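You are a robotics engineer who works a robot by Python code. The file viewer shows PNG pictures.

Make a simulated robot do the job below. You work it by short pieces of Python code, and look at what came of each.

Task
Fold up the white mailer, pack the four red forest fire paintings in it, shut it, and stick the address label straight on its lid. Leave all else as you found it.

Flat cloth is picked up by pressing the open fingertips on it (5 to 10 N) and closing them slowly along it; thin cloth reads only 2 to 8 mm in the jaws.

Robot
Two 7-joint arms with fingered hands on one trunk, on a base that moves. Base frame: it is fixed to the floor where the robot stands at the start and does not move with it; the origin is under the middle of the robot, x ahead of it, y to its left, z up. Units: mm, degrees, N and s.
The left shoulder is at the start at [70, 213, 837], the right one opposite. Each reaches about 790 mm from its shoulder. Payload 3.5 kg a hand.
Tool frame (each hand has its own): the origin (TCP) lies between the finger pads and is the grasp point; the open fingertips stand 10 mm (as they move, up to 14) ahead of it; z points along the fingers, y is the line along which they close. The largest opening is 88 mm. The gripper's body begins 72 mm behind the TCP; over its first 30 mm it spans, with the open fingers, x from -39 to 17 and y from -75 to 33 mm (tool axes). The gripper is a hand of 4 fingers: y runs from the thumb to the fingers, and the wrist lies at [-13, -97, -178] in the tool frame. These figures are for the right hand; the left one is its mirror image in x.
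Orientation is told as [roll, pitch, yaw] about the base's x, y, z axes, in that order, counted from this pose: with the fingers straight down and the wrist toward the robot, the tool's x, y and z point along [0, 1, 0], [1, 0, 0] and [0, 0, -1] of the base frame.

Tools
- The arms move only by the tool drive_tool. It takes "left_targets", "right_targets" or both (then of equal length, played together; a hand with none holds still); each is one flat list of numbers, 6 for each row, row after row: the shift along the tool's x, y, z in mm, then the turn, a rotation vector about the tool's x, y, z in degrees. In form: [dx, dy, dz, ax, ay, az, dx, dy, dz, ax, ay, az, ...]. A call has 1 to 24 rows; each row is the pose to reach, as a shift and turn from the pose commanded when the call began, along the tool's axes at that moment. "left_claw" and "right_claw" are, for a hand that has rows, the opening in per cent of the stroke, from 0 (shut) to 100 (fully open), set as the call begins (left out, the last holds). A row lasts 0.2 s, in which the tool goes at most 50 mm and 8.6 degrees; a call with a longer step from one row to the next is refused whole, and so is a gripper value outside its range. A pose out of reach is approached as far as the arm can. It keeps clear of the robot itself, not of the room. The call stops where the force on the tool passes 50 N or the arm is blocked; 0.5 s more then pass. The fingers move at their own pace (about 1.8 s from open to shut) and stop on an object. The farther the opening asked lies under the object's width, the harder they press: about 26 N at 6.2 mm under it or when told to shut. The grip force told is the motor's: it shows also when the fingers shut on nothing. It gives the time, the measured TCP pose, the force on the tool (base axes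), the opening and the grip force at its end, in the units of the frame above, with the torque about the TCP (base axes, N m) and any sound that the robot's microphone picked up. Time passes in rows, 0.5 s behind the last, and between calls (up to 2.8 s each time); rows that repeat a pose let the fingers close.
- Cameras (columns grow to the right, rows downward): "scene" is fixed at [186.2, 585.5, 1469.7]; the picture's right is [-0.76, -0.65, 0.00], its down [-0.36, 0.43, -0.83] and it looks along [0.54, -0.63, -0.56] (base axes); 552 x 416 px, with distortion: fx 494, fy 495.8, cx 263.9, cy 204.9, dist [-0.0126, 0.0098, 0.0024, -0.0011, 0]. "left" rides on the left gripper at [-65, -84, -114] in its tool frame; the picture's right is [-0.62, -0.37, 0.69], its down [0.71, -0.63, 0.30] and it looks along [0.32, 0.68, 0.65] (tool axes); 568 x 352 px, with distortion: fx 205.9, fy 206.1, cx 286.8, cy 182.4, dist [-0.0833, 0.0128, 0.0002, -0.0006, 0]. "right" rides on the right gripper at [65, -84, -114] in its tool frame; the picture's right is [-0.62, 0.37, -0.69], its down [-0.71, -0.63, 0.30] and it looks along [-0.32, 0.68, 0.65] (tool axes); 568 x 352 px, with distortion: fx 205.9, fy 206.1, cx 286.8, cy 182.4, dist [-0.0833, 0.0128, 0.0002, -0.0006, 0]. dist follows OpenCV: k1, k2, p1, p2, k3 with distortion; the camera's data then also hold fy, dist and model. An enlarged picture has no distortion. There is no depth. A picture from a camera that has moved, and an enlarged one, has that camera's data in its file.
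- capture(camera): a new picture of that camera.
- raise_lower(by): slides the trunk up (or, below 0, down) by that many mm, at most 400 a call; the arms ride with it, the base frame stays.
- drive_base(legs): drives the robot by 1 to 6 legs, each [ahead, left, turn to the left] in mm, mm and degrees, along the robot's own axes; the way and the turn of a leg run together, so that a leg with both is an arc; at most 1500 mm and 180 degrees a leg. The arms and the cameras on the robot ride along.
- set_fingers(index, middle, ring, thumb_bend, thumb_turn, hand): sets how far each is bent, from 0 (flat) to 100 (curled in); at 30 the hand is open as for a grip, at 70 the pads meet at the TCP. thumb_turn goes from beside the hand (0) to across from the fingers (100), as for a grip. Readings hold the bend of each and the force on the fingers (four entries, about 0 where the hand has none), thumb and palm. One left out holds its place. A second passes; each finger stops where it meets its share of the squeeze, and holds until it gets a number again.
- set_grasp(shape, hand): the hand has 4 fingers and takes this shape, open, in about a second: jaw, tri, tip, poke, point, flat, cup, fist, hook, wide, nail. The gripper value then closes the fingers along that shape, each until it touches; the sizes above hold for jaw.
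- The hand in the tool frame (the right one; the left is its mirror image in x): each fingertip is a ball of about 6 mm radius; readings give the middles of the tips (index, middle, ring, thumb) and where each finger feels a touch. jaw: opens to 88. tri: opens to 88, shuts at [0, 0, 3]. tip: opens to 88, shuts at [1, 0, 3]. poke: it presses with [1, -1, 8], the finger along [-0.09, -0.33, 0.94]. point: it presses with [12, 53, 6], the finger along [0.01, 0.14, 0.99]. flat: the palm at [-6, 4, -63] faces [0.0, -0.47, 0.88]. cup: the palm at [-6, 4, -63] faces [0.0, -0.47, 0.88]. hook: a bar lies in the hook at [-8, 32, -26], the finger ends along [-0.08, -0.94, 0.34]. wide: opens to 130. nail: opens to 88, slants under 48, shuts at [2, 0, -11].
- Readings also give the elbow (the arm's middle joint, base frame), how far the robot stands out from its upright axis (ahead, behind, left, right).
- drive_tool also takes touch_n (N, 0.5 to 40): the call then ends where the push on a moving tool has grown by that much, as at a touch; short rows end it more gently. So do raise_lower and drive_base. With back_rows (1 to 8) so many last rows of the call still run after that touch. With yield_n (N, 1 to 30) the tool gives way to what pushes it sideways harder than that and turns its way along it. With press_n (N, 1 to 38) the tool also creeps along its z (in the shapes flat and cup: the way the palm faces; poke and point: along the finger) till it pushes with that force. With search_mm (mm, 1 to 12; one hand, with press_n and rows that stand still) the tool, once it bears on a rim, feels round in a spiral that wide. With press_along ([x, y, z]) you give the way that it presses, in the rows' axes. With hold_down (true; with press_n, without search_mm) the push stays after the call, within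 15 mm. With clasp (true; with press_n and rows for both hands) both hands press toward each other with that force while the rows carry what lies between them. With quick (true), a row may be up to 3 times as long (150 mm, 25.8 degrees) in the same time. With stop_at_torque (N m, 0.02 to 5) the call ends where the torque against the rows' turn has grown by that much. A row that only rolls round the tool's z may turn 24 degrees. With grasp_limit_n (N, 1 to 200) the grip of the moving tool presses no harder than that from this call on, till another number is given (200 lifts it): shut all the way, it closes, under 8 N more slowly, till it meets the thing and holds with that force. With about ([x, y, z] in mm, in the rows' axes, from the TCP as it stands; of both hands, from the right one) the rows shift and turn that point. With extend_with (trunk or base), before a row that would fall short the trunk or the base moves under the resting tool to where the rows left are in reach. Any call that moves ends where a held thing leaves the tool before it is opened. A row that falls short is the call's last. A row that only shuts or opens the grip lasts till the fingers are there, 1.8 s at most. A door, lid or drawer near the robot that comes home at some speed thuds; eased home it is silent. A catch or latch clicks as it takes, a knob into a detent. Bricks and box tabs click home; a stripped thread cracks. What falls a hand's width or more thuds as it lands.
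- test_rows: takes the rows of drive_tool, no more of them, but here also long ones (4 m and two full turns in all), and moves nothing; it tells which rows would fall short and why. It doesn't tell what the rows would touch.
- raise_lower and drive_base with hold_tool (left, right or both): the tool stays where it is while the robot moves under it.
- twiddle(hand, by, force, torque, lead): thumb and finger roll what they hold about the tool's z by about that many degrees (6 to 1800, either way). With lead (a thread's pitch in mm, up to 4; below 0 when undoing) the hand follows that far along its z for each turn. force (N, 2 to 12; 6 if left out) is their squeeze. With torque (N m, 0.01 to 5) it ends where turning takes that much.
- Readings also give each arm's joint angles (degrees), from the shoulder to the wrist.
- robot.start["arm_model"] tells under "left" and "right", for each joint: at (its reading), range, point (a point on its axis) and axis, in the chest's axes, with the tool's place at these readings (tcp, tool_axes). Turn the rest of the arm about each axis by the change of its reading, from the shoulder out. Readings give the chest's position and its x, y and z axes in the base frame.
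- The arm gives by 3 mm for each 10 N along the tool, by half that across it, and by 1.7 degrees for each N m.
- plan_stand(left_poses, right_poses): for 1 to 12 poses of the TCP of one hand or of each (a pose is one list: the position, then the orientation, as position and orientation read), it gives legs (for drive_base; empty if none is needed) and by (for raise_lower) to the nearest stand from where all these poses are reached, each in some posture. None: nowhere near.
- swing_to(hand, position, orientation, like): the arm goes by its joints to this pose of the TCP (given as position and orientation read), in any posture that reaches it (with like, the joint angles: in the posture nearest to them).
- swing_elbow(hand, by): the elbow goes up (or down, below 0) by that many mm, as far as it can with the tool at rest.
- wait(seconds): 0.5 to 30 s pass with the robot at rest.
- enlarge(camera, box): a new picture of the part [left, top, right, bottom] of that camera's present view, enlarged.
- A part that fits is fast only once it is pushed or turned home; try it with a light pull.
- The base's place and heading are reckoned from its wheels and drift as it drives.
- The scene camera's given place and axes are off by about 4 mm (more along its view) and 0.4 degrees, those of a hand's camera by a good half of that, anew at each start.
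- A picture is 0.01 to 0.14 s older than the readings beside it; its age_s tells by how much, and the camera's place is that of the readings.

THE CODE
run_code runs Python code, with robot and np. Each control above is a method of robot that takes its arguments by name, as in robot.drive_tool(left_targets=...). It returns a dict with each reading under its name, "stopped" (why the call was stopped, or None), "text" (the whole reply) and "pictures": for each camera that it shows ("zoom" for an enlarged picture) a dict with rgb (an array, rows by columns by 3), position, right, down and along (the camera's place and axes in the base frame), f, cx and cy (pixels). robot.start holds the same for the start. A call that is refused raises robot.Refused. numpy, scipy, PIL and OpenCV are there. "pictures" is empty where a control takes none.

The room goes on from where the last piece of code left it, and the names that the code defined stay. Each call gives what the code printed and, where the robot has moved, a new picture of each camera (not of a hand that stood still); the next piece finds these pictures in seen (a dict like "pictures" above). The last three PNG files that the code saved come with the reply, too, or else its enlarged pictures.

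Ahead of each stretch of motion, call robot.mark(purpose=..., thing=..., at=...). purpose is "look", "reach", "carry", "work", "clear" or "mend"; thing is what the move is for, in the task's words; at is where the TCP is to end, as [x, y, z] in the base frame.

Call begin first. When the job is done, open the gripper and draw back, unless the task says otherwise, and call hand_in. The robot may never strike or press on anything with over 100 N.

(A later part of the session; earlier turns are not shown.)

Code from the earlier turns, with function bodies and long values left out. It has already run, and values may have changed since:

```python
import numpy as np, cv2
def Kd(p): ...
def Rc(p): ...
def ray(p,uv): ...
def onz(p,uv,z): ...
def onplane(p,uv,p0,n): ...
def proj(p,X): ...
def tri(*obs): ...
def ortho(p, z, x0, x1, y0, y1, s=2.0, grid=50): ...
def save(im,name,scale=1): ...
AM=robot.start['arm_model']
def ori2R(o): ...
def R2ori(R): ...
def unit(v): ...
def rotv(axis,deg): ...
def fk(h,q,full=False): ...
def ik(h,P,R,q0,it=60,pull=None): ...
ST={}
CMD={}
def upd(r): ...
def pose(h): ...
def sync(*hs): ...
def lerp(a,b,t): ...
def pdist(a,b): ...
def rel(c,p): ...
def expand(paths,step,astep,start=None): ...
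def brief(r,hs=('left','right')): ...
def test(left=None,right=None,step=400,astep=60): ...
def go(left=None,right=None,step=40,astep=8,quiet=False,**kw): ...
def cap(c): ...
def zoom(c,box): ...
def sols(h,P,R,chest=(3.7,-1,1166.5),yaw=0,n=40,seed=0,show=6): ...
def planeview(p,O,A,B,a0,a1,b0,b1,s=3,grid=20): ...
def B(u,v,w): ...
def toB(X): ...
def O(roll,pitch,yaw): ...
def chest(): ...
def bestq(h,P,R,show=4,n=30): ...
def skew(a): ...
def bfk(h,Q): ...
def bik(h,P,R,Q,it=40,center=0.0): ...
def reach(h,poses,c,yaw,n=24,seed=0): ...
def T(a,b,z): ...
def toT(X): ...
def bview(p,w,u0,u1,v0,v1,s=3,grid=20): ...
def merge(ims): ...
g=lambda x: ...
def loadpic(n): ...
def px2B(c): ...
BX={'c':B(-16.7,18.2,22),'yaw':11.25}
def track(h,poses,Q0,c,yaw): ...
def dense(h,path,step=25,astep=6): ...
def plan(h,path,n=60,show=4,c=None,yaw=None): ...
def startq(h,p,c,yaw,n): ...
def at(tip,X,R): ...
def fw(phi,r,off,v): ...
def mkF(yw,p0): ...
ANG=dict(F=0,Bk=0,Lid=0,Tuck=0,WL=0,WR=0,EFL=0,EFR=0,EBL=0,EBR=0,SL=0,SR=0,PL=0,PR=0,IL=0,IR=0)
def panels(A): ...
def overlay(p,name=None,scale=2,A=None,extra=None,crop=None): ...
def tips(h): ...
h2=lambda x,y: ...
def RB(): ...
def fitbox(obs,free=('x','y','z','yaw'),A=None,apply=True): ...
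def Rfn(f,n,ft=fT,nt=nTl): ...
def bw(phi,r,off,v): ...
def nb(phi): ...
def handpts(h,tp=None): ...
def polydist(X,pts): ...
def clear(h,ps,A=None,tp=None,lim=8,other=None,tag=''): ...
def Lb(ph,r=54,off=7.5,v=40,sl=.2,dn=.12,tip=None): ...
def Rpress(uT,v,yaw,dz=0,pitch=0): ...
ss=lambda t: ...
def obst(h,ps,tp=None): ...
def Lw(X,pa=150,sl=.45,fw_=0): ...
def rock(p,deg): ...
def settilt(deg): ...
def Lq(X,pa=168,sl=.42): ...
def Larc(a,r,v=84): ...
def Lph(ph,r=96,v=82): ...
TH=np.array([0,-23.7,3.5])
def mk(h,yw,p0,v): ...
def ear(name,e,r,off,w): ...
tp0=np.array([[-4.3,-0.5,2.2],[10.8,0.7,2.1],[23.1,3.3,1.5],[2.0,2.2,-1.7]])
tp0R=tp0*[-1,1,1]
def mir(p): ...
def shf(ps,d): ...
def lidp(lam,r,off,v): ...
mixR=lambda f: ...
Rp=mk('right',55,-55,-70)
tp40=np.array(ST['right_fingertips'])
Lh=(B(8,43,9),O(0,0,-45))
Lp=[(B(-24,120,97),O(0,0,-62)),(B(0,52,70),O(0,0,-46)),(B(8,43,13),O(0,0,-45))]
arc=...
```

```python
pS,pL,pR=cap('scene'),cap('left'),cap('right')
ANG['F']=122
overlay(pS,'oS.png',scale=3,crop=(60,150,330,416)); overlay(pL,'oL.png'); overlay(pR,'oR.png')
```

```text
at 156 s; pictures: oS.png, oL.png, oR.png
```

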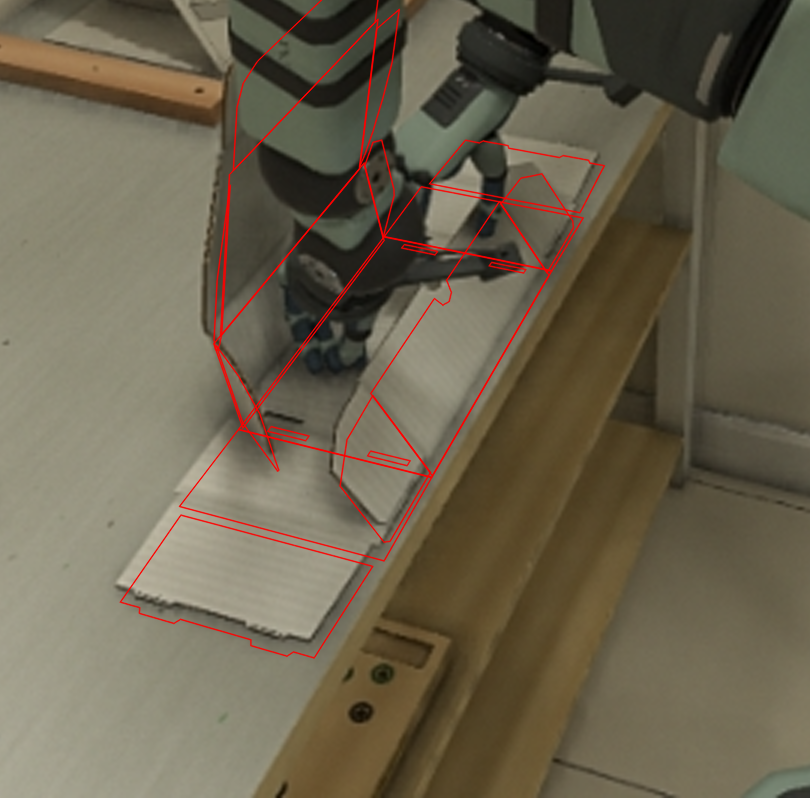

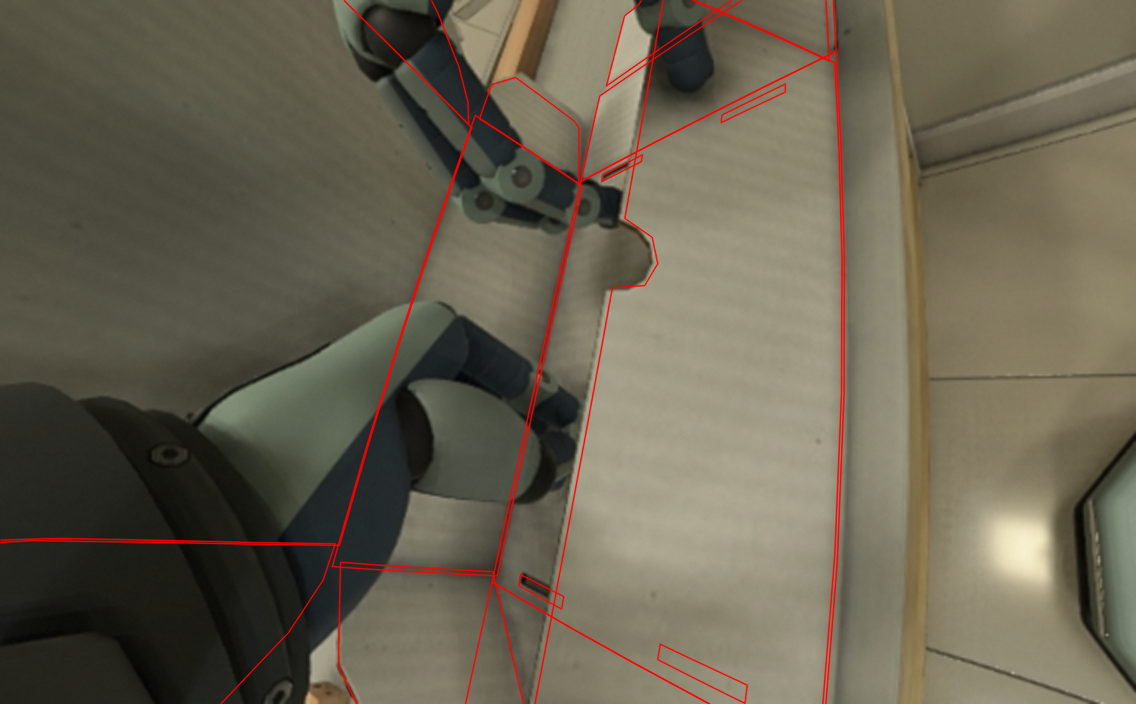

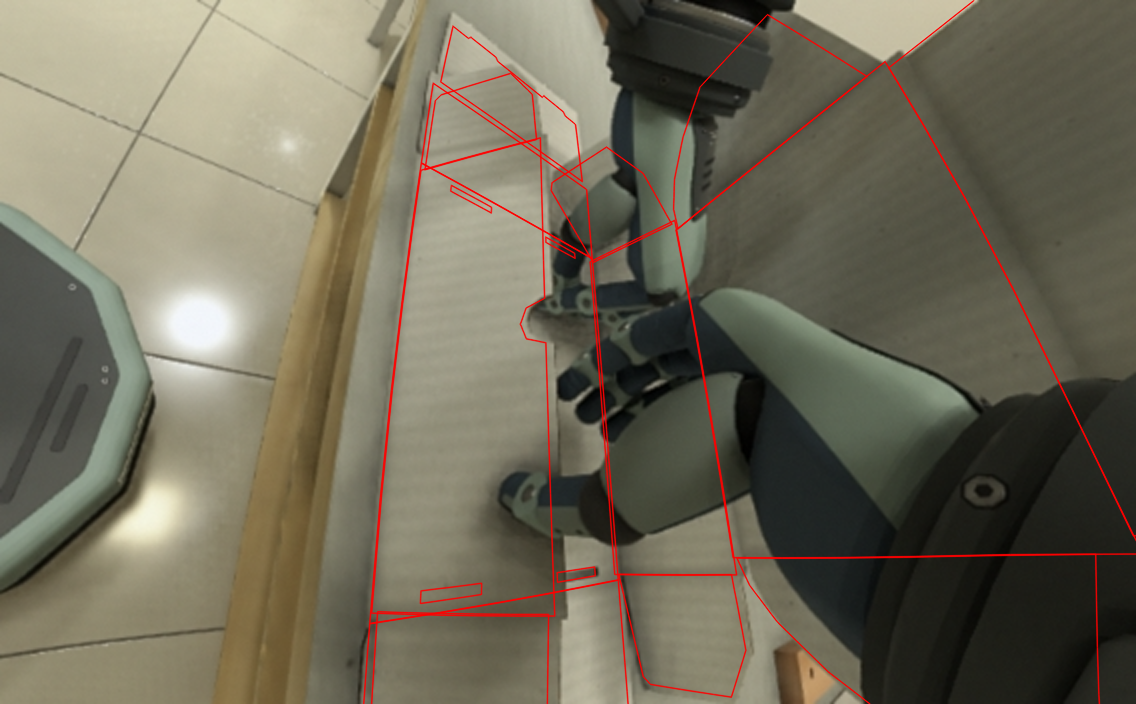

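```python
r=go(right=[at(TH,fw(ph,55,7,-70),O(0,0,55)) for ph in (134,138,141)],step=6,touch_n=4)
print(toB(tips('right')).round(1))
pL=cap('left'); pR=cap('right'); ANG['F']=135
overlay(pL,'oL.png'); overlay(pR,'oR.png')
```

```text
t 157.4 stopped: stopped in row 3 (right hand): the force on the tool changed by as much as was asked; the commanded pose now lies on the row's line, as far along as the tool got
  right [796.3, 37.2, 851.5] [-0.4, 0.1, 77.2] F [-3.4, -1.0, 1.8] T [-0.04, 0.01, -0.09] w 34.5 ff [0.1, 0.0, 0.0, 0.0, 3.8, 0.1] q [106.4, 34.2, 35.4, 115.4, 7.2, 14.0, -79.9]
  > left_touch: [[-4.8, -1.4, 2.4], [7.5, -0.8, 4.1], -, -]
  > right_touch: [-, -, -, [-4.8, -26.0, 10.1]]
  > right joints allow a turn about the tool's z of: [90.0, -140.0]
  > stopped in row 3 (right hand): the force on the tool changed by as much as was asked; the commanded pose now lies on the row's line, as far along as the tool got
[[ -8.4 -27.3  45.6]
 [  4.1 -35.6  45.8]
 [ 14.2 -43.9  48.4]
 [-32.2 -68.6  45.5]]
at 157 s; pictures: scene, right, oL.png, oR.png
```

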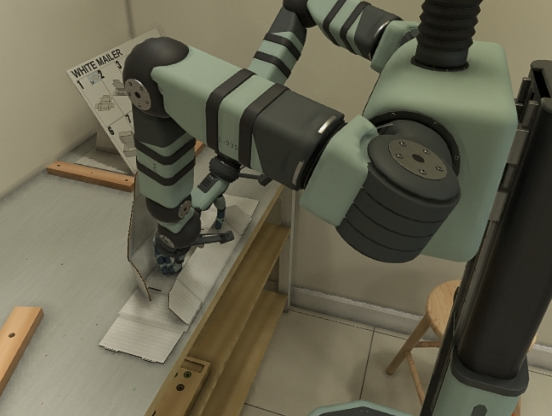

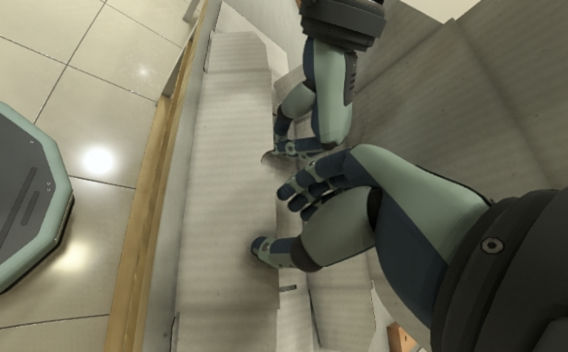

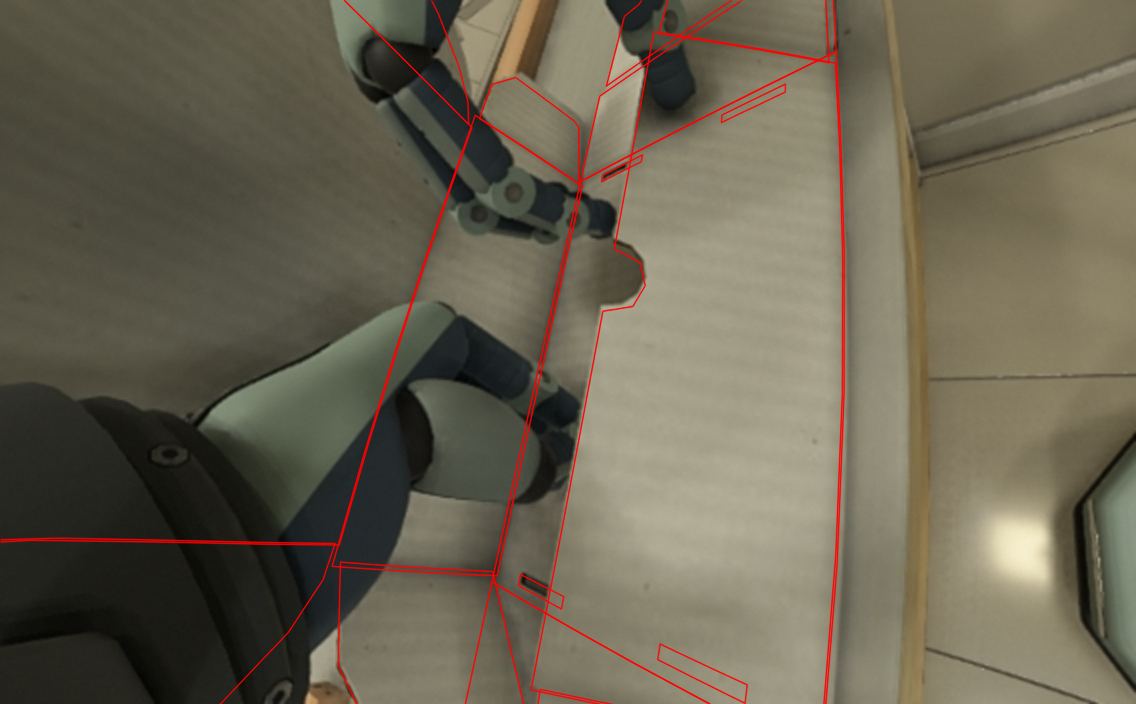

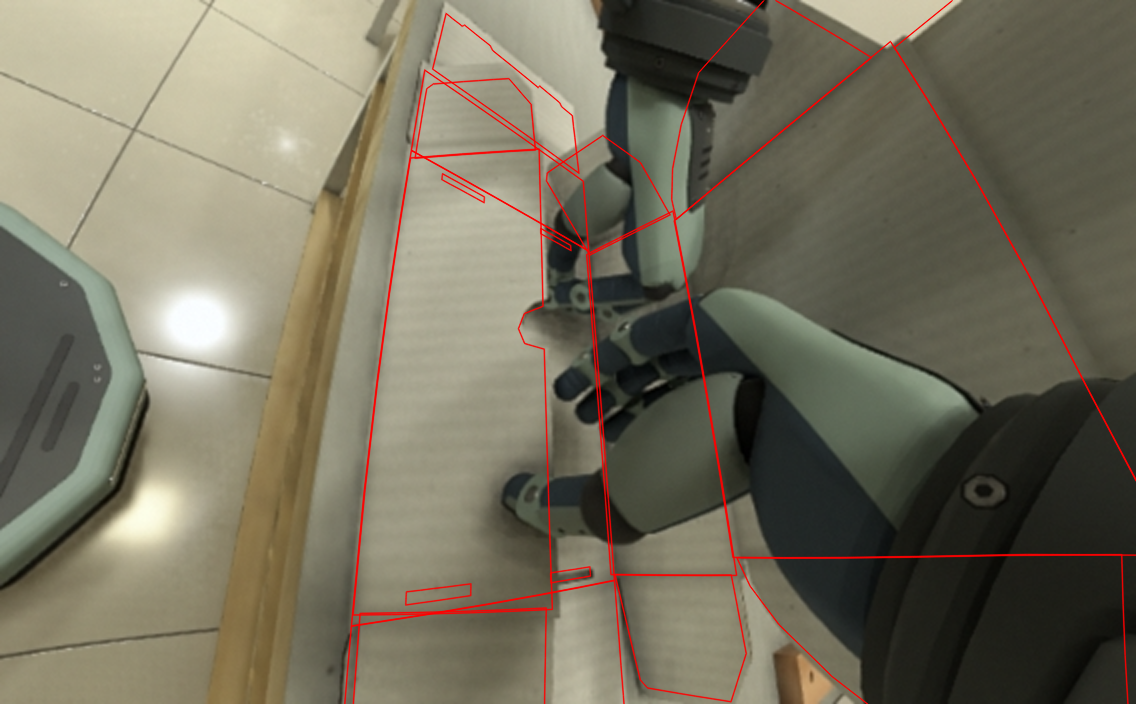

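```python
print(tp0R,tp0)
tpR=np.array([[5,6.5,3.5],[-9,7,3.5],[-23.5,7,0],[0,-8,3.5]])
def earpose(h,name,e,k,r,w,yaw,pitch,roll=0,off=7.3):
    s=1 if h=='right' else -1; tp=tpR*[s,1,1]
    return at(tp[k],ear(name,e,r,off,w),O(s*roll,pitch,s*yaw))
def sweepB(h,n,e0=-17,e1=142):
    return [(e0,earpose(h,n,e0,0,50,24,100,-45,off=16)),(5,earpose(h,n,5,0,50,22,100,-45)),(30,earpose(h,n,30,0,50,20,97,-43)),(60,earpose(h,n,60,0,52,18,92,-40)),(90,earpose(h,n,90,1,42,18,85,-37)),(115,earpose(h,n,115,2,42,18,72,-35)),(e1,earpose(h,n,e1,2,46,18,58,-35))]
def sweepF(h,n,e1=145):
    return [(0,earpose(h,n,0,2,50,22,62,-35,off=16)),(10,earpose(h,n,10,2,50,22,62,-35)),(35,earpose(h,n,35,2,50,20,68,-35)),(62,earpose(h,n,62,2,50,18,75,-35)),(90,earpose(h,n,90,1,38,18,85,-35)),(115,earpose(h,n,115,0,38,18,95,-37)),(e1,earpose(h,n,e1,0,46,18,102,-40))]
Lh=pose('left'); tpL=np.array(ST['left_fingertips'])
A0={**ANG,'F':88,'WR':-10}
SB=sweepB('right','EBR'); SF=sweepF('right','EFR')
for e,p in SB: clear('right',p,A={**A0,'EBR':e},tp=tpR,lim=9,other=(Lh,tpL),tag='B%d %s %s'%(e,toB(p[0]).round(),obst('right',p,tpR)))
for e,p in SF: clear('right',p,A={**A0,'EBR':78,'EFR':e},tp=tpR,lim=9,other=(Lh,tpL),tag='F%d %s'%(e,toB(p[0]).round()))
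t=test(right=[(B(-30,-90,110),O(0,-5,60)),(B(20,-200,100),O(0,-35,90))]+[p for e,p in SB]+[p for e,p in SF])
```

```text
[[  4.3  -0.5   2.2]
 [-10.8   0.7   2.1]
 [-23.1   3.3   1.5]
 [ -2.    2.2  -1.7]] [[-4.3 -0.5  2.2]
 [10.8  0.7  2.1]
 [23.1  3.3  1.5]
 [ 2.   2.2 -1.7]]
B-17 [ 104. -153.   22.] (99, '') {'EBR:index2': -2, 'EBR:index1': 1}
B5 [  77. -160.   20.] (99, '') {'EBR:index2': -5, 'EBR:index1': -1, 'EBR:middle2': 6, 'EBR:middle1': 7, 'EBR:thumb2': 7, 'table:thumb2': 8}
B30 [  55. -157.   18.] (99, '') {'EBR:index2': -1, 'EBR:index1': 3, 'SR:thumb2': 4, 'EBR:middle1': 7, 'EBR:middle2': 7, 'table:thumb2': 7}
B60 [  32. -143.   17.] (99, '') {'EBR:index2': 0, 'SR:thumb2': 3, 'table:thumb2': 5, 'EBR:middle1': 6, 'EBR:middle2': 6, 'EBR:index1': 9}
B90 [  17. -118.   17.] (99, '') {'EBR:index2': -1, 'EBR:middle2': 0, 'EBR:middle1': 3, 'EBR:ring2': 3, 'SR:thumb2': 3, 'EBR:ring1': 4, 'table:thumb2': 6}
B115 [  3. -91.  14.] (99, '') {'EBR:middle2': 0, 'EBR:ring2': 0, 'floor:thumb2': 1, 'EBR:ring1': 2, 'table:thumb2': 3, 'EBR:middle1': 4, 'EBR:index2': 5, 'SR:thumb2': 7, 'floor:index2': 9}
B142 [ 11. -64.  14.] (99, '') {'floor:thumb2': 1, 'EBR:ring2': 1, 'table:thumb2': 3, 'EBR:ring1': 4, 'EBR:middle2': 4, 'EFR:flange': 6, 'floor:index2': 9}
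F0 [-108. -148.   18.] {'EFR:ring1': 7, 'EFR:ring2': 7}
F10 [ -90. -148.   18.] {'EFR:ring1': -1, 'EFR:ring2': -1}
F35 [ -70. -145.   16.] {'EFR:ring1': -1, 'EFR:ring2': -1, 'SR:thumb2': 3, 'table:thumb2': 5, 'EFR:middle2': 7, 'EFR:middle1': 8}
F62 [ -52. -133.   14.] {'EFR:ring1': -1, 'EFR:ring2': -1, 'SR:thumb2': 1, 'EFR:middle2': 2, 'EFR:middle1': 3, 'table:thumb2': 3, 'EFR:index2': 5, 'SR:index2': 9}
F90 [ -40. -118.   17.] {'EFR:index2': -1, 'EFR:middle2': 0, 'EFR:middle1': 1, 'EFR:ring1': 2, 'EFR:ring2': 2, 'SR:thumb2': 3, 'table:thumb2': 6}
F115 [ -25. -101.   17.] {'EFR:index2': 0, 'floor:thumb2': 3, 'EFR:middle2': 4, 'SR:thumb2': 4, 'table:thumb2': 6, 'EFR:middle1': 7}
F145 [-30. -76.  17.] {'EFR:index2': -1, 'floor:thumb2': 3, 'table:thumb2': 5, 'EFR:index1': 8, 'EFR:middle2': 9}
right hand would fall short: row 3, 4, 5 (row 3: the arm is stretched; short by 56.0 mm and 7.0 degrees; another posture of the arm reaches the last pose; with extend_with the robot looks for a place from which the rows are in reach)
right fingertips at the last pose, as now bent (base frame): [[781.0, 23.0, 829.0], [794.0, 31.0, 829.0], [806.0, 37.0, 831.0], [806.0, -5.0, 798.0]]
at 157 s; pictures: scene
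```

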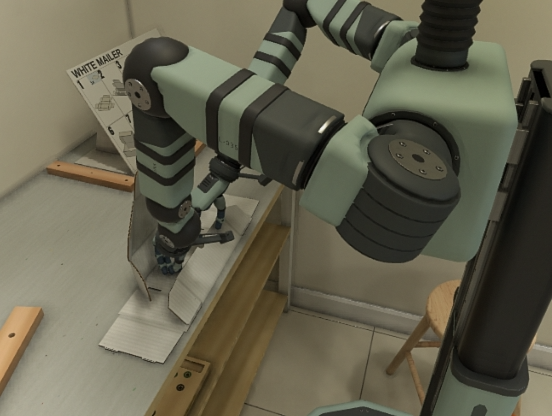

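```python
tpR=tp0R.copy()
print(AM['right']['range'])
def sweepB(h,n,e0=-17,e1=142):
    return [(e0,earpose(h,n,e0,0,50,26,86,-45,off=22)),(5,earpose(h,n,5,0,50,24,86,-45,off=13)),(30,earpose(h,n,30,0,50,22,86,-43,off=10)),(60,earpose(h,n,60,0,52,20,86,-40)),(90,earpose(h,n,90,1,42,18,82,-38)),(115,earpose(h,n,115,2,42,18,74,-38)),(e1,earpose(h,n,e1,2,46,18,62,-38))]
c0=BX['c'].copy(); BX['c']=B(-46,0,0)
Lh=(B(0,25,8.5),O(0,0,-45))
SB=sweepB('right','EBR'); SF=sweepF('right','EFR')
for e,p in SB: clear('right',p,A={**A0,'EBR':e},tp=tpR,lim=9,other=(Lh,tpL),tag='B%d %s %s'%(e,toB(p[0]).round(),obst('right',p,tpR)))
for e,p in SF: clear('right',p,A={**A0,'EBR':78,'EFR':e},tp=tpR,lim=9,other=(Lh,tpL),tag='F%d %s'%(e,toB(p[0]).round()))
t=test(right=[(B(10,-90,110),O(0,-5,60)),(B(40,-200,100),O(0,-35,84))]+[p for e,p in SB]+[p for e,p in SF])
BX['c']=c0
for u in (-35,-40,-45,-50): clear('left',(B(u,3,13),O(0,0,-45)),A=A0,tp=tpL,lim=6,tag=str(u))
```

```text
[[-66.0, 170.0], [-23.0, 147.0], [-147.0, 147.0], [2.0, 144.0], [-84.0, 84.0], [-115.0, 115.0], [-172.0, 172.0]]
B-17 [ 108. -146.   28.] (99, '') {'EBR:index2': 1, 'EBR:index1': 4, 'EBR:thumb2': 9}
B5 [  81. -156.   26.] (99, '') {'EBR:index2': -4, 'EBR:index1': 0, 'EBR:thumb2': 7}
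B30 [  56. -153.   24.] (99, '') {'EBR:index2': 0, 'EBR:index1': 1, 'EBR:thumb2': 6}
B60 [  31. -137.   22.] (99, '') {'EBR:index2': -1, 'EBR:thumb2': 3, 'EBR:index1': 5, 'EBR:middle1': 6, 'EBR:middle2': 6}
B90 [  15. -111.   19.] (99, '') {'EBR:index2': -1, 'EBR:middle2': 0, 'EBR:ring2': 0, 'EBR:thumb2': 0, 'EBR:middle1': 2, 'EBR:ring1': 5}
B115 [  4. -89.  17.] (99, '') {'EBR:ring2': 0, 'EBR:middle2': 4, 'EBR:ring1': 7, 'EBR:thumb2': 7, 'EBR:index2': 8, 'EBR:middle1': 9}
B142 [ 12. -64.  17.] (99, '') {'EBR:ring2': 1, 'EBR:middle2': 7, 'EBR:ring1': 9}
F0 [-106. -146.   21.] {}
F10 [ -89. -146.   21.] {'EFR:ring2': 0, 'EFR:ring1': 1}
F35 [ -68. -143.   19.] {'EFR:ring2': 0, 'EFR:ring1': 2, 'EFR:middle2': 9}
F62 [ -51. -131.   17.] {'EFR:ring2': 0, 'EFR:ring1': 3, 'EFR:middle1': 5, 'EFR:middle2': 5, 'EFR:thumb2': 8}
F90 [ -41. -112.   19.] {'EFR:ring2': -1, 'EFR:index2': 0, 'EFR:middle1': 0, 'EFR:middle2': 0, 'EFR:thumb2': 0, 'EFR:ring1': 2, 'EFR:index1': 8}
F115 [-26. -95.  20.] {'EFR:index2': 0, 'EFR:thumb2': 2, 'EFR:middle2': 4, 'EFR:middle1': 5, 'EFR:ring2': 7, 'EFR:index1': 8}
F145 [-32. -70.  20.] {'EFR:index2': -1, 'EFR:thumb2': 4, 'EFR:index1': 6}
every row is in reach
right fingertips at the last pose, as now bent (base frame): [[735.0, 10.0, 833.0], [747.0, 18.0, 833.0], [759.0, 24.0, 835.0], [760.0, -18.0, 802.0]]
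-35 {}
-40 {'F:thumb1': 6}
-45 {'F:thumb1': 1}
-50 {'F:thumb1': -4, 'F:thumb2': 2, 'F:index2': 5}
at 157 s; pictures: scene
```

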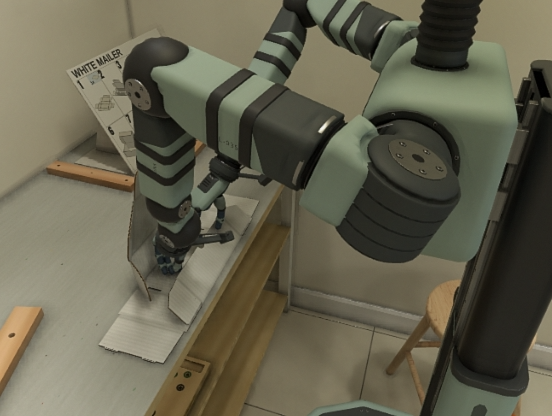

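```python
r=upd(robot.wait(seconds=5)); print(r['right_mean force'] if 'right_mean force' in r else r['text'])
robot.mark(purpose='clear',thing='white mailer',at=[float(x) for x in B(-30,-170,105)])
sync('right')
r=go(right=[at(TH,fw(112,60,8,-72),O(0,0,55)),at(TH,fw(96,82,8,-80),O(0,-5,58)),(B(-45,-115,108),O(0,-18,68)),(B(-30,-170,105),O(0,-30,78))],step=25,astep=7)
pL=cap('left'); pR=cap('right'); ANG['F']=88
overlay(pL,'oL.png'); overlay(pR,'oR.png')
```

```text
[-2.15, -0.34, 3.38]
  off right 3.8 0.4
t 164.8 stopped: None
  right [832.1, -78.9, 904.1] [0.3, -30.1, 100.6] F [0.4, -0.1, -0.7] T [0.0, -0.05, 0.0] w 34.0 ff [0.0, 0.1, 0.0, 0.0, 0.0, 0.0] q [106.5, 63.4, 26.3, 99.1, -17.2, -43.4, -112.9]
  > left_touch: [-, [6.5, -0.7, 4.0], -, -]
  > right joints allow a turn about the tool's z of: [320.0, -120.0]
at 165 s; pictures: scene, right, oL.png, oR.png
```

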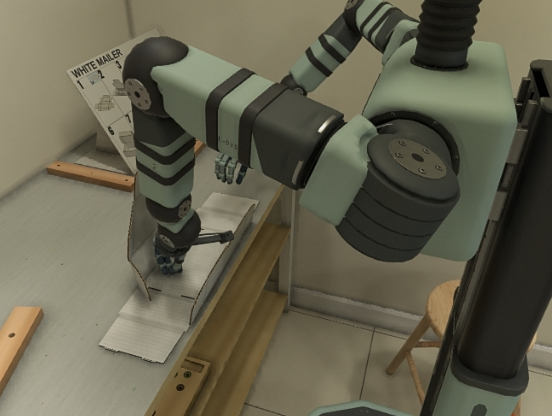

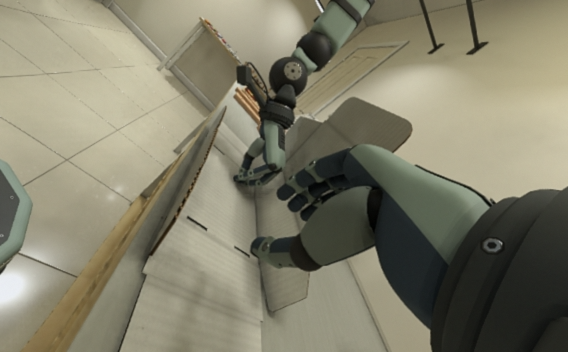

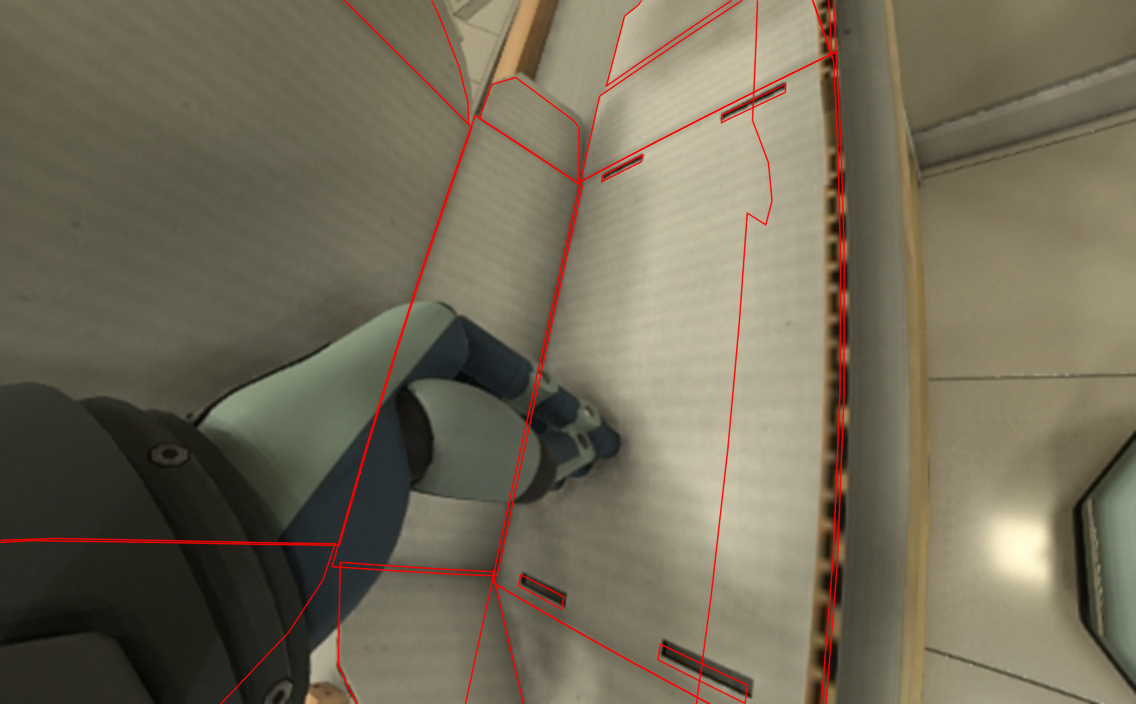

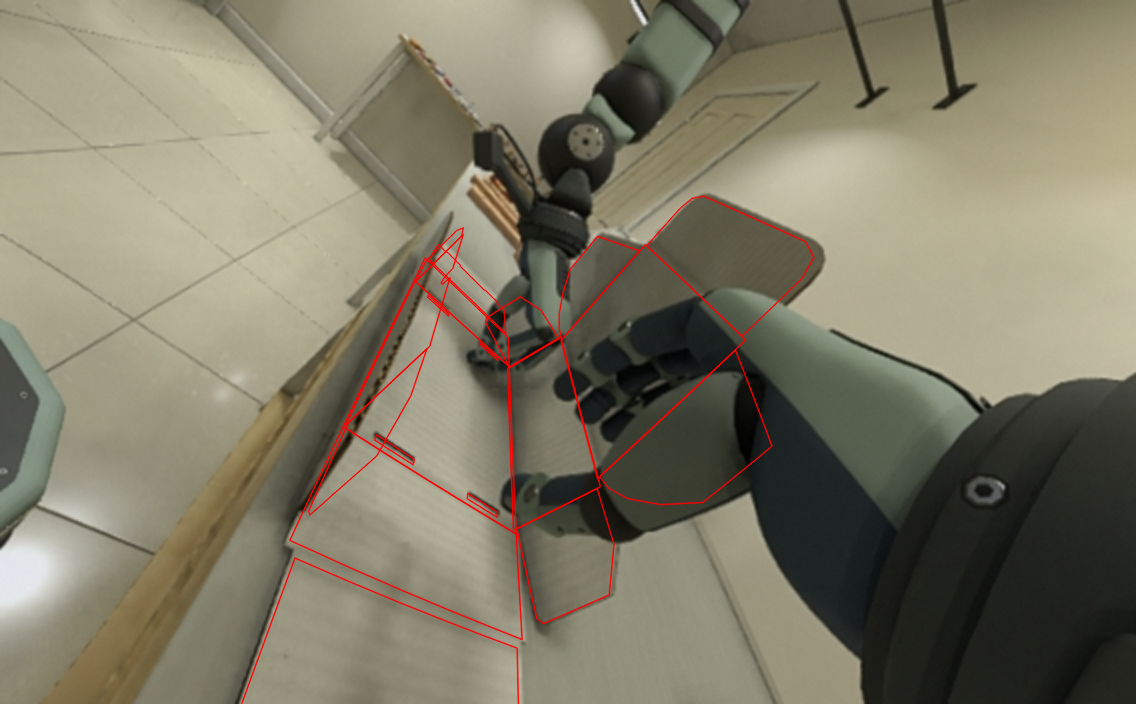

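```python
print(toB(pL['position']))
fitbox([(pR,'F',(-135,-104.5),h2(349,428)),(pL,'F',[(-135,-104.5),(-135,104.5)],h2(826,560)),(pL,'F',[(-135,-104.5),(-135,104.5)],h2(835,330))],free=('F',))
def tilt(tau,yaw,h='right'): return rotv(RB()[:,1],-tau)@O(0,0,yaw if h=='right' else -yaw)
Lh=pose('left'); tpL=np.array(ST['left_fingertips'])
for yw,tau in((40,30),(55,35),(25,25)):
    PP=[(ph,at(tpR[1],fw(ph,r_,o,-52),tilt(tau,yw))) for ph,r_,o in[(72,58,22),(90,55,14),(110,54,11),(130,53,9),(140,53,8),(150,53,8)]]
    print(yw,tau,R2ori(RB().T@PP[0][1][1]).round())
    for ph,p in PP: clear('right',p,A={**ANG,'F':ph},tp=tpR,lim=5,other=(Lh,tpL),tag=str(ph))
    r=robot.test_rows(right_targets=[float(x) for p in [(B(-95,-110,95),PP[0][1][1])]+[p for _,p in PP] for x in rel(CMD['right'],p)]); print(r['text'].split('\n')[0])
clear('left',Lh,A={**ANG,'F':150},tp=tpL,lim=12)
```

```text
[-94.04876306  55.27836111 120.00001   ]
{'F': 77.2} res [50.2  0.2  0.2]
40 30 [-20. -23.  44.]
72 {'F:ring2': 3}
90 {'F:ring2': -2}
110 {'F:ring2': -2, 'F:middle2': 4}
130 {'F:ring2': -1, 'F:middle2': 2}
140 {'F:ring2': 0, 'F:middle2': 1, 'F:index2': 3}
150 {'F:index2': 1, 'F:middle2': 1, 'F:ring2': 2, 'F:thumb2': 5}
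right hand would fall short: row 2 (row 2: joint 5, 7 at its end (1 is at the shoulder); short by 42.0 mm and 0.0 degrees; another posture of the arm reaches the last pose; with extend_with the robot looks for a place from which the rows are in reach)
55 35 [-30. -19.  60.]
72 {'F:ring2': 4}
90 {'F:ring2': -2}
110 {'F:ring2': -2, 'F:middle2': 4}
130 {'F:ring2': -1, 'F:middle2': 2}
140 {'F:middle2': 1, 'F:ring2': 1, 'F:index2': 2}
150 {'F:index2': 0, 'F:middle2': 1, 'F:ring2': 3, 'F:thumb2': 4}
right hand would fall short: row 2 (row 2: joint 5, 7 at its end (1 is at the shoulder); short by 33.0 mm and 0.0 degrees; another posture of the arm reaches the last pose; with extend_with the robot looks for a place from which the rows are in reach)
25 25 [-11. -23.  27.]
72 {'F:ring2': 3}
90 {'F:ring2': 0}
110 {'F:ring2': -1, 'F:middle2': 4}
130 {'F:ring2': -1, 'F:middle2': 2, 'F:index2': 5}
140 {'F:ring2': 0, 'F:middle2': 1, 'F:index2': 3}
150 {'F:middle2': 1, 'F:ring2': 1, 'F:index2': 2, 'F:thumb2': 5}
right hand would fall short: row 1, 2, 3 (row 1: joint 4 at its end (1 is at the shoulder); short by 9.0 mm and 5.0 degrees; another posture of the arm reaches the last pose; with extend_with the robot looks for a place from which the rows are in reach)
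 {'floor:index2': 2, 'floor:middle2': 2, 'floor:ring2': 3, 'floor:thumb2': 3, 'table:index2': 5, 'F:thumb2': 8, 'F:thumb1': 10, 'F:index2': 11}
at 165 s; pictures: scene
```

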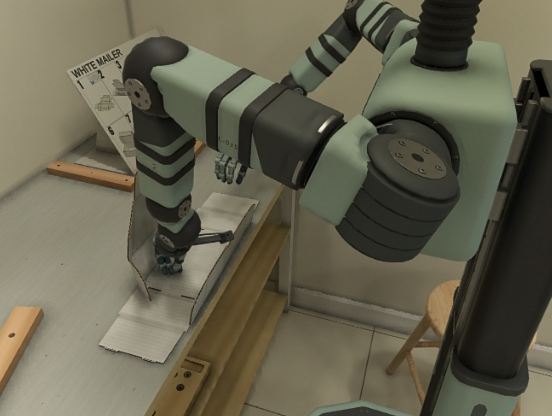

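```python
for yw,t0,t1 in((55,5,32),(60,10,32),(50,5,25)):
    PP=[(ph,at(tpR[1],fw(ph,r_,o,-52),tilt(t0+(t1-t0)*f,yw))) for ph,r_,o,f in[(74,58,26,0),(90,55,17,.25),(110,54,12,.6),(128,53,9,1),(140,53,8,1),(150,53,8,1)]]
    print(yw,t0,t1)
    for ph,p in PP: clear('right',p,A={**ANG,'F':ph},tp=tpR,lim=5,other=(Lh,tpL),tag=str(ph))
    t=test(right=[(B(-100,-110,95),tilt(t0,yw+10))]+[p for _,p in PP])
```

```text
55 5 32
74 {'F:ring2': 0}
90 {'F:ring2': -3}
110 {'F:ring2': -4, 'F:middle2': 5}
128 {'F:ring2': -2, 'F:middle2': 2}
140 {'F:ring2': 0, 'F:middle2': 1, 'F:index2': 3}
150 {'F:index2': 0, 'F:middle2': 1, 'F:ring2': 2, 'F:thumb2': 5}
every row is in reach
right fingertips at the last pose, as now bent (base frame): [[781.0, 59.0, 833.0], [794.0, 55.0, 839.0], [804.0, 51.0, 847.0], [779.0, 12.0, 820.0]]
60 10 32
74 {'F:ring2': 2}
90 {'F:ring2': -2}
110 {'F:ring2': -3, 'F:middle2': 5}
128 {'F:ring2': -2, 'F:middle2': 2}
140 {'F:ring2': 0, 'F:middle2': 1, 'F:index2': 3}
150 {'F:index2': 0, 'F:middle2': 1, 'F:ring2': 2, 'F:thumb2': 5}
every row is in reach
right fingertips at the last pose, as now bent (base frame): [[779.0, 58.0, 831.0], [792.0, 55.0, 838.0], [802.0, 52.0, 846.0], [781.0, 11.0, 821.0]]
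50 5 25
74 {'F:ring2': 0}
90 {'F:ring2': -3}
110 {'F:ring2': -4, 'F:middle2': 5}
128 {'F:ring2': -3, 'F:middle2': 2}
140 {'F:ring2': -1, 'F:middle2': 1, 'F:index2': 4}
150 {'F:middle2': 1, 'F:ring2': 1, 'F:index2': 2}
every row is in reach
right fingertips at the last pose, as now bent (base frame): [[783.0, 59.0, 833.0], [797.0, 54.0, 838.0], [807.0, 50.0, 845.0], [776.0, 13.0, 822.0]]
at 165 s; pictures: scene
```

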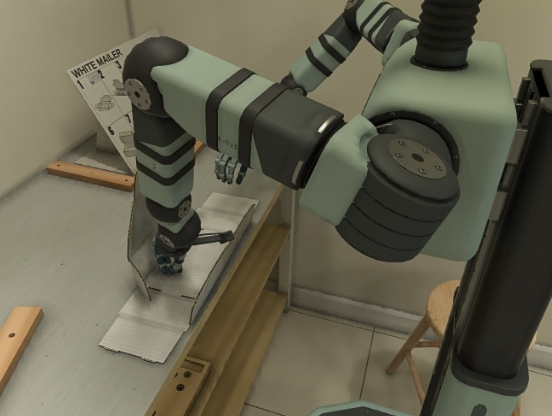

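```python
yw,t0,t1=58,8,32
PP=[(ph,at(tpR[1],fw(ph,r_,o,-52),tilt(t0+(t1-t0)*f,yw))) for ph,r_,o,f in[(74,58,30,0),(90,55,18,.25),(110,54,13,.6),(128,53,9,1),(140,53,8,1),(150,53,8,1)]]
robot.mark(purpose='work',thing='white mailer',at=[float(x) for x in PP[-1][1][0]])
sync('right')
r=go(right=[(B(-85,-125,104),tilt(t0,70)),(B(-112,-80,82),tilt(t0,yw+3))]+[p for _,p in PP[:4]],right_claw=0,step=20,astep=7)
r=go(right=[p for _,p in PP[4:]],step=4,touch_n=8)
print(toB(tips('right')).round(1),ST['left_contact_force'])
pL=cap('left'); pR=cap('right'); ANG['F']=145
overlay(pL,'oL.png'); overlay(pR,'oR.png')
```

```text
t 168.6 stopped: None
  right [766.4, 27.6, 847.7] [-27.5, -16.4, 84.2] F [-2.2, -1.3, -0.1] T [0.0, 0.0, -0.03] w 0.0 ff [0.0, 0.0, 2.1, 0.0, 0.0, 0.1] q [80.2, 45.5, 34.8, 128.1, -43.2, 39.9, -149.1]
  > left_touch: [[-3.6, -0.9, 2.4], [6.5, -1.3, 3.6], -, -]
  > right_touch: [-, -, [-26.2, -1.2, 6.6], -]
  > right joints allow a turn about the tool's z of: [30.0, -140.0]
t 170.5 stopped: stopped in row 7 (right hand): the force on the tool changed by as much as was asked; the commanded pose now lies on the row's line, as far along as the tool got
  right [775.8, 33.1, 842.4] [-27.9, -16.8, 84.2] F [-3.5, -1.9, 3.5] T [-0.01, -0.04, -0.02] w 0.0 ff [0.0, 0.0, 3.8, 0.0, 0.0, 0.1] q [80.4, 44.1, 35.1, 125.2, -42.2, 38.8, -146.4]
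  > left_touch: [[-4.0, -1.1, 2.4], [7.0, -0.6, 4.0], -, -]
  > right_touch: [-, -, [-26.2, -2.8, 4.6], -]
  > right joints allow a turn about the tool's z of: [40.0, -130.0]
  > stopped in row 7 (right hand): the force on the tool changed by as much as was asked; the commanded pose now lies on the row's line, as far along as the tool got
[[-44.1 -45.2  35.9]
 [-34.9 -53.3  42.5]
 [-23.5 -59.1  50. ]
 [-35.2 -40.3  45.1]] [1.2, 1.3, 26.4]
at 170 s; pictures: scene, right, oL.png, oR.png
```

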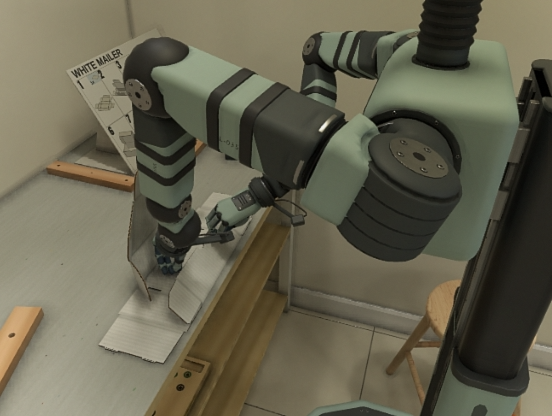

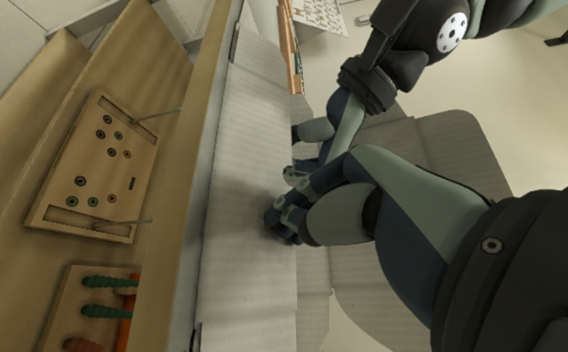

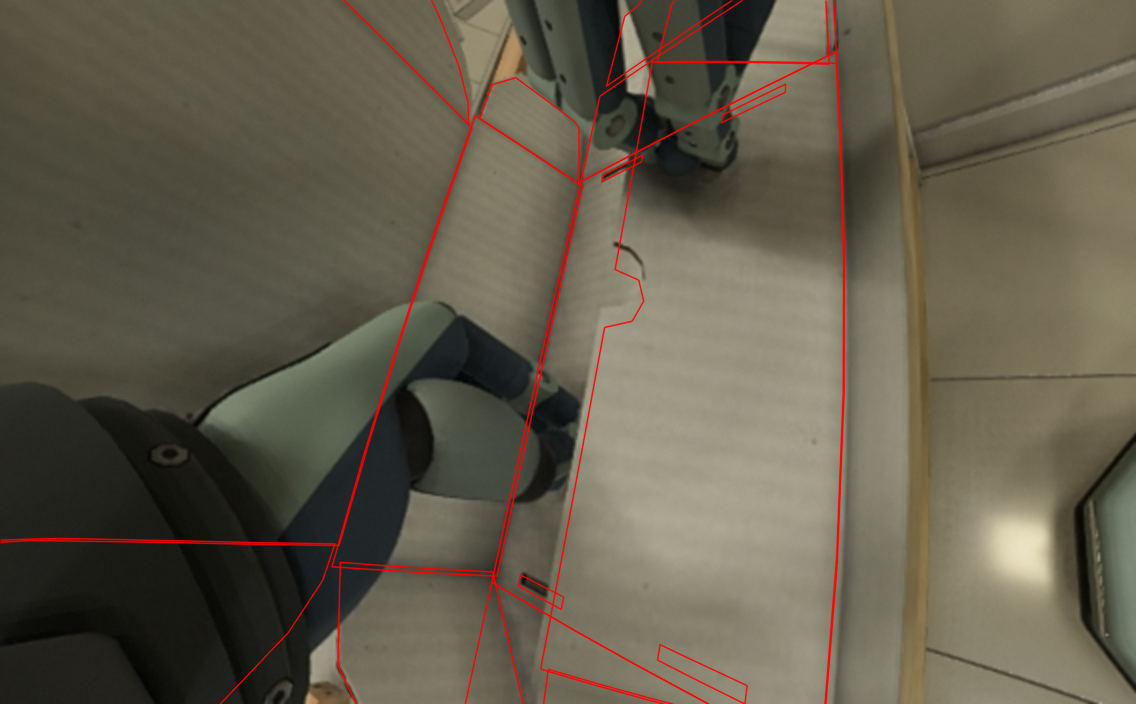

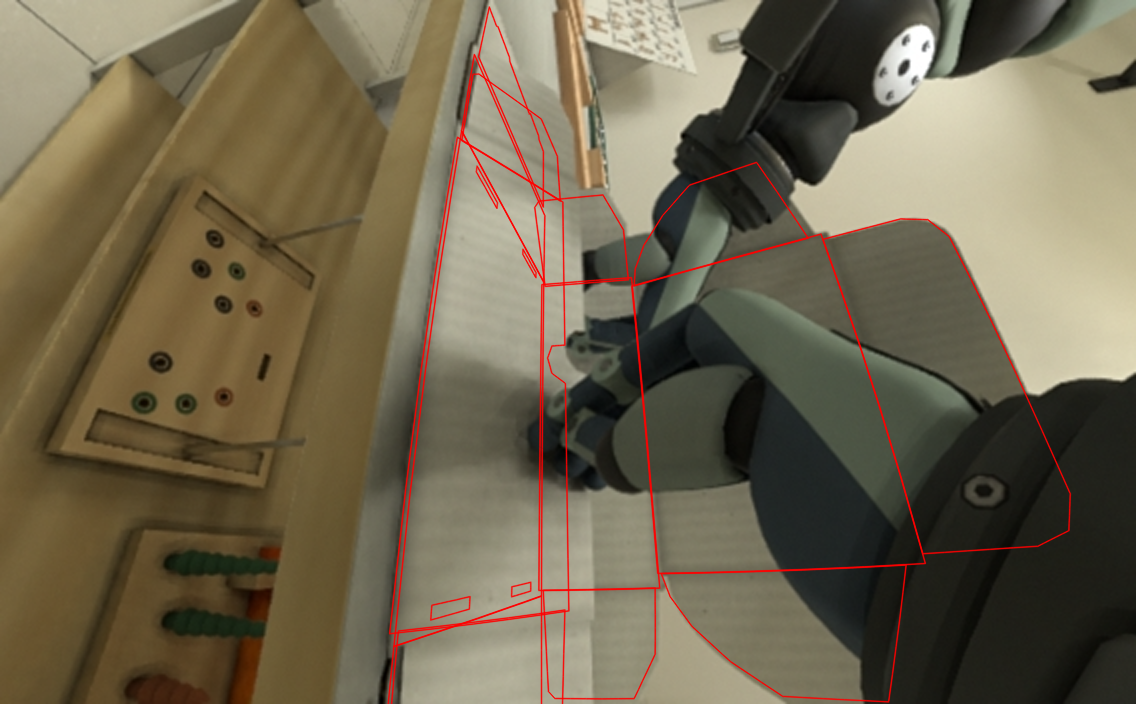

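```python
r=upd(robot.wait(seconds=22)); print(r['right_mean force'])
robot.mark(purpose='clear',thing='white mailer',at=[float(x) for x in B(-45,-160,105)])
sync('right')
r=go(right=[at(tpR[1],fw(118,60,14,-56),tilt(24,58)),at(tpR[1],fw(100,76,18,-66),tilt(14,60)),(B(-72,-105,104),O(-6,-12,68)),(B(-45,-160,105),O(0,-28,78))],step=22,astep=7)
pL=cap('left'); pR=cap('right'); ANG['F']=86
overlay(pL,'oL.png'); overlay(pR,'oR.png')
```

```text
[-3.41, -0.12, 3.07]
t 194.9 stopped: None
  right [813.7, -75.2, 905.6] [0.2, -27.5, 100.8] F [0.0, 0.4, 0.3] T [-0.02, 0.01, -0.01] w 0.0 ff [0.1, 0.0, 0.0, 0.0, 0.0, 0.1] q [110.7, 64.2, 23.8, 105.0, -12.3, -38.5, -115.8]
  > right joints allow a turn about the tool's z of: [100.0, -110.0]
at 195 s; pictures: scene, right, oL.png, oR.png
```

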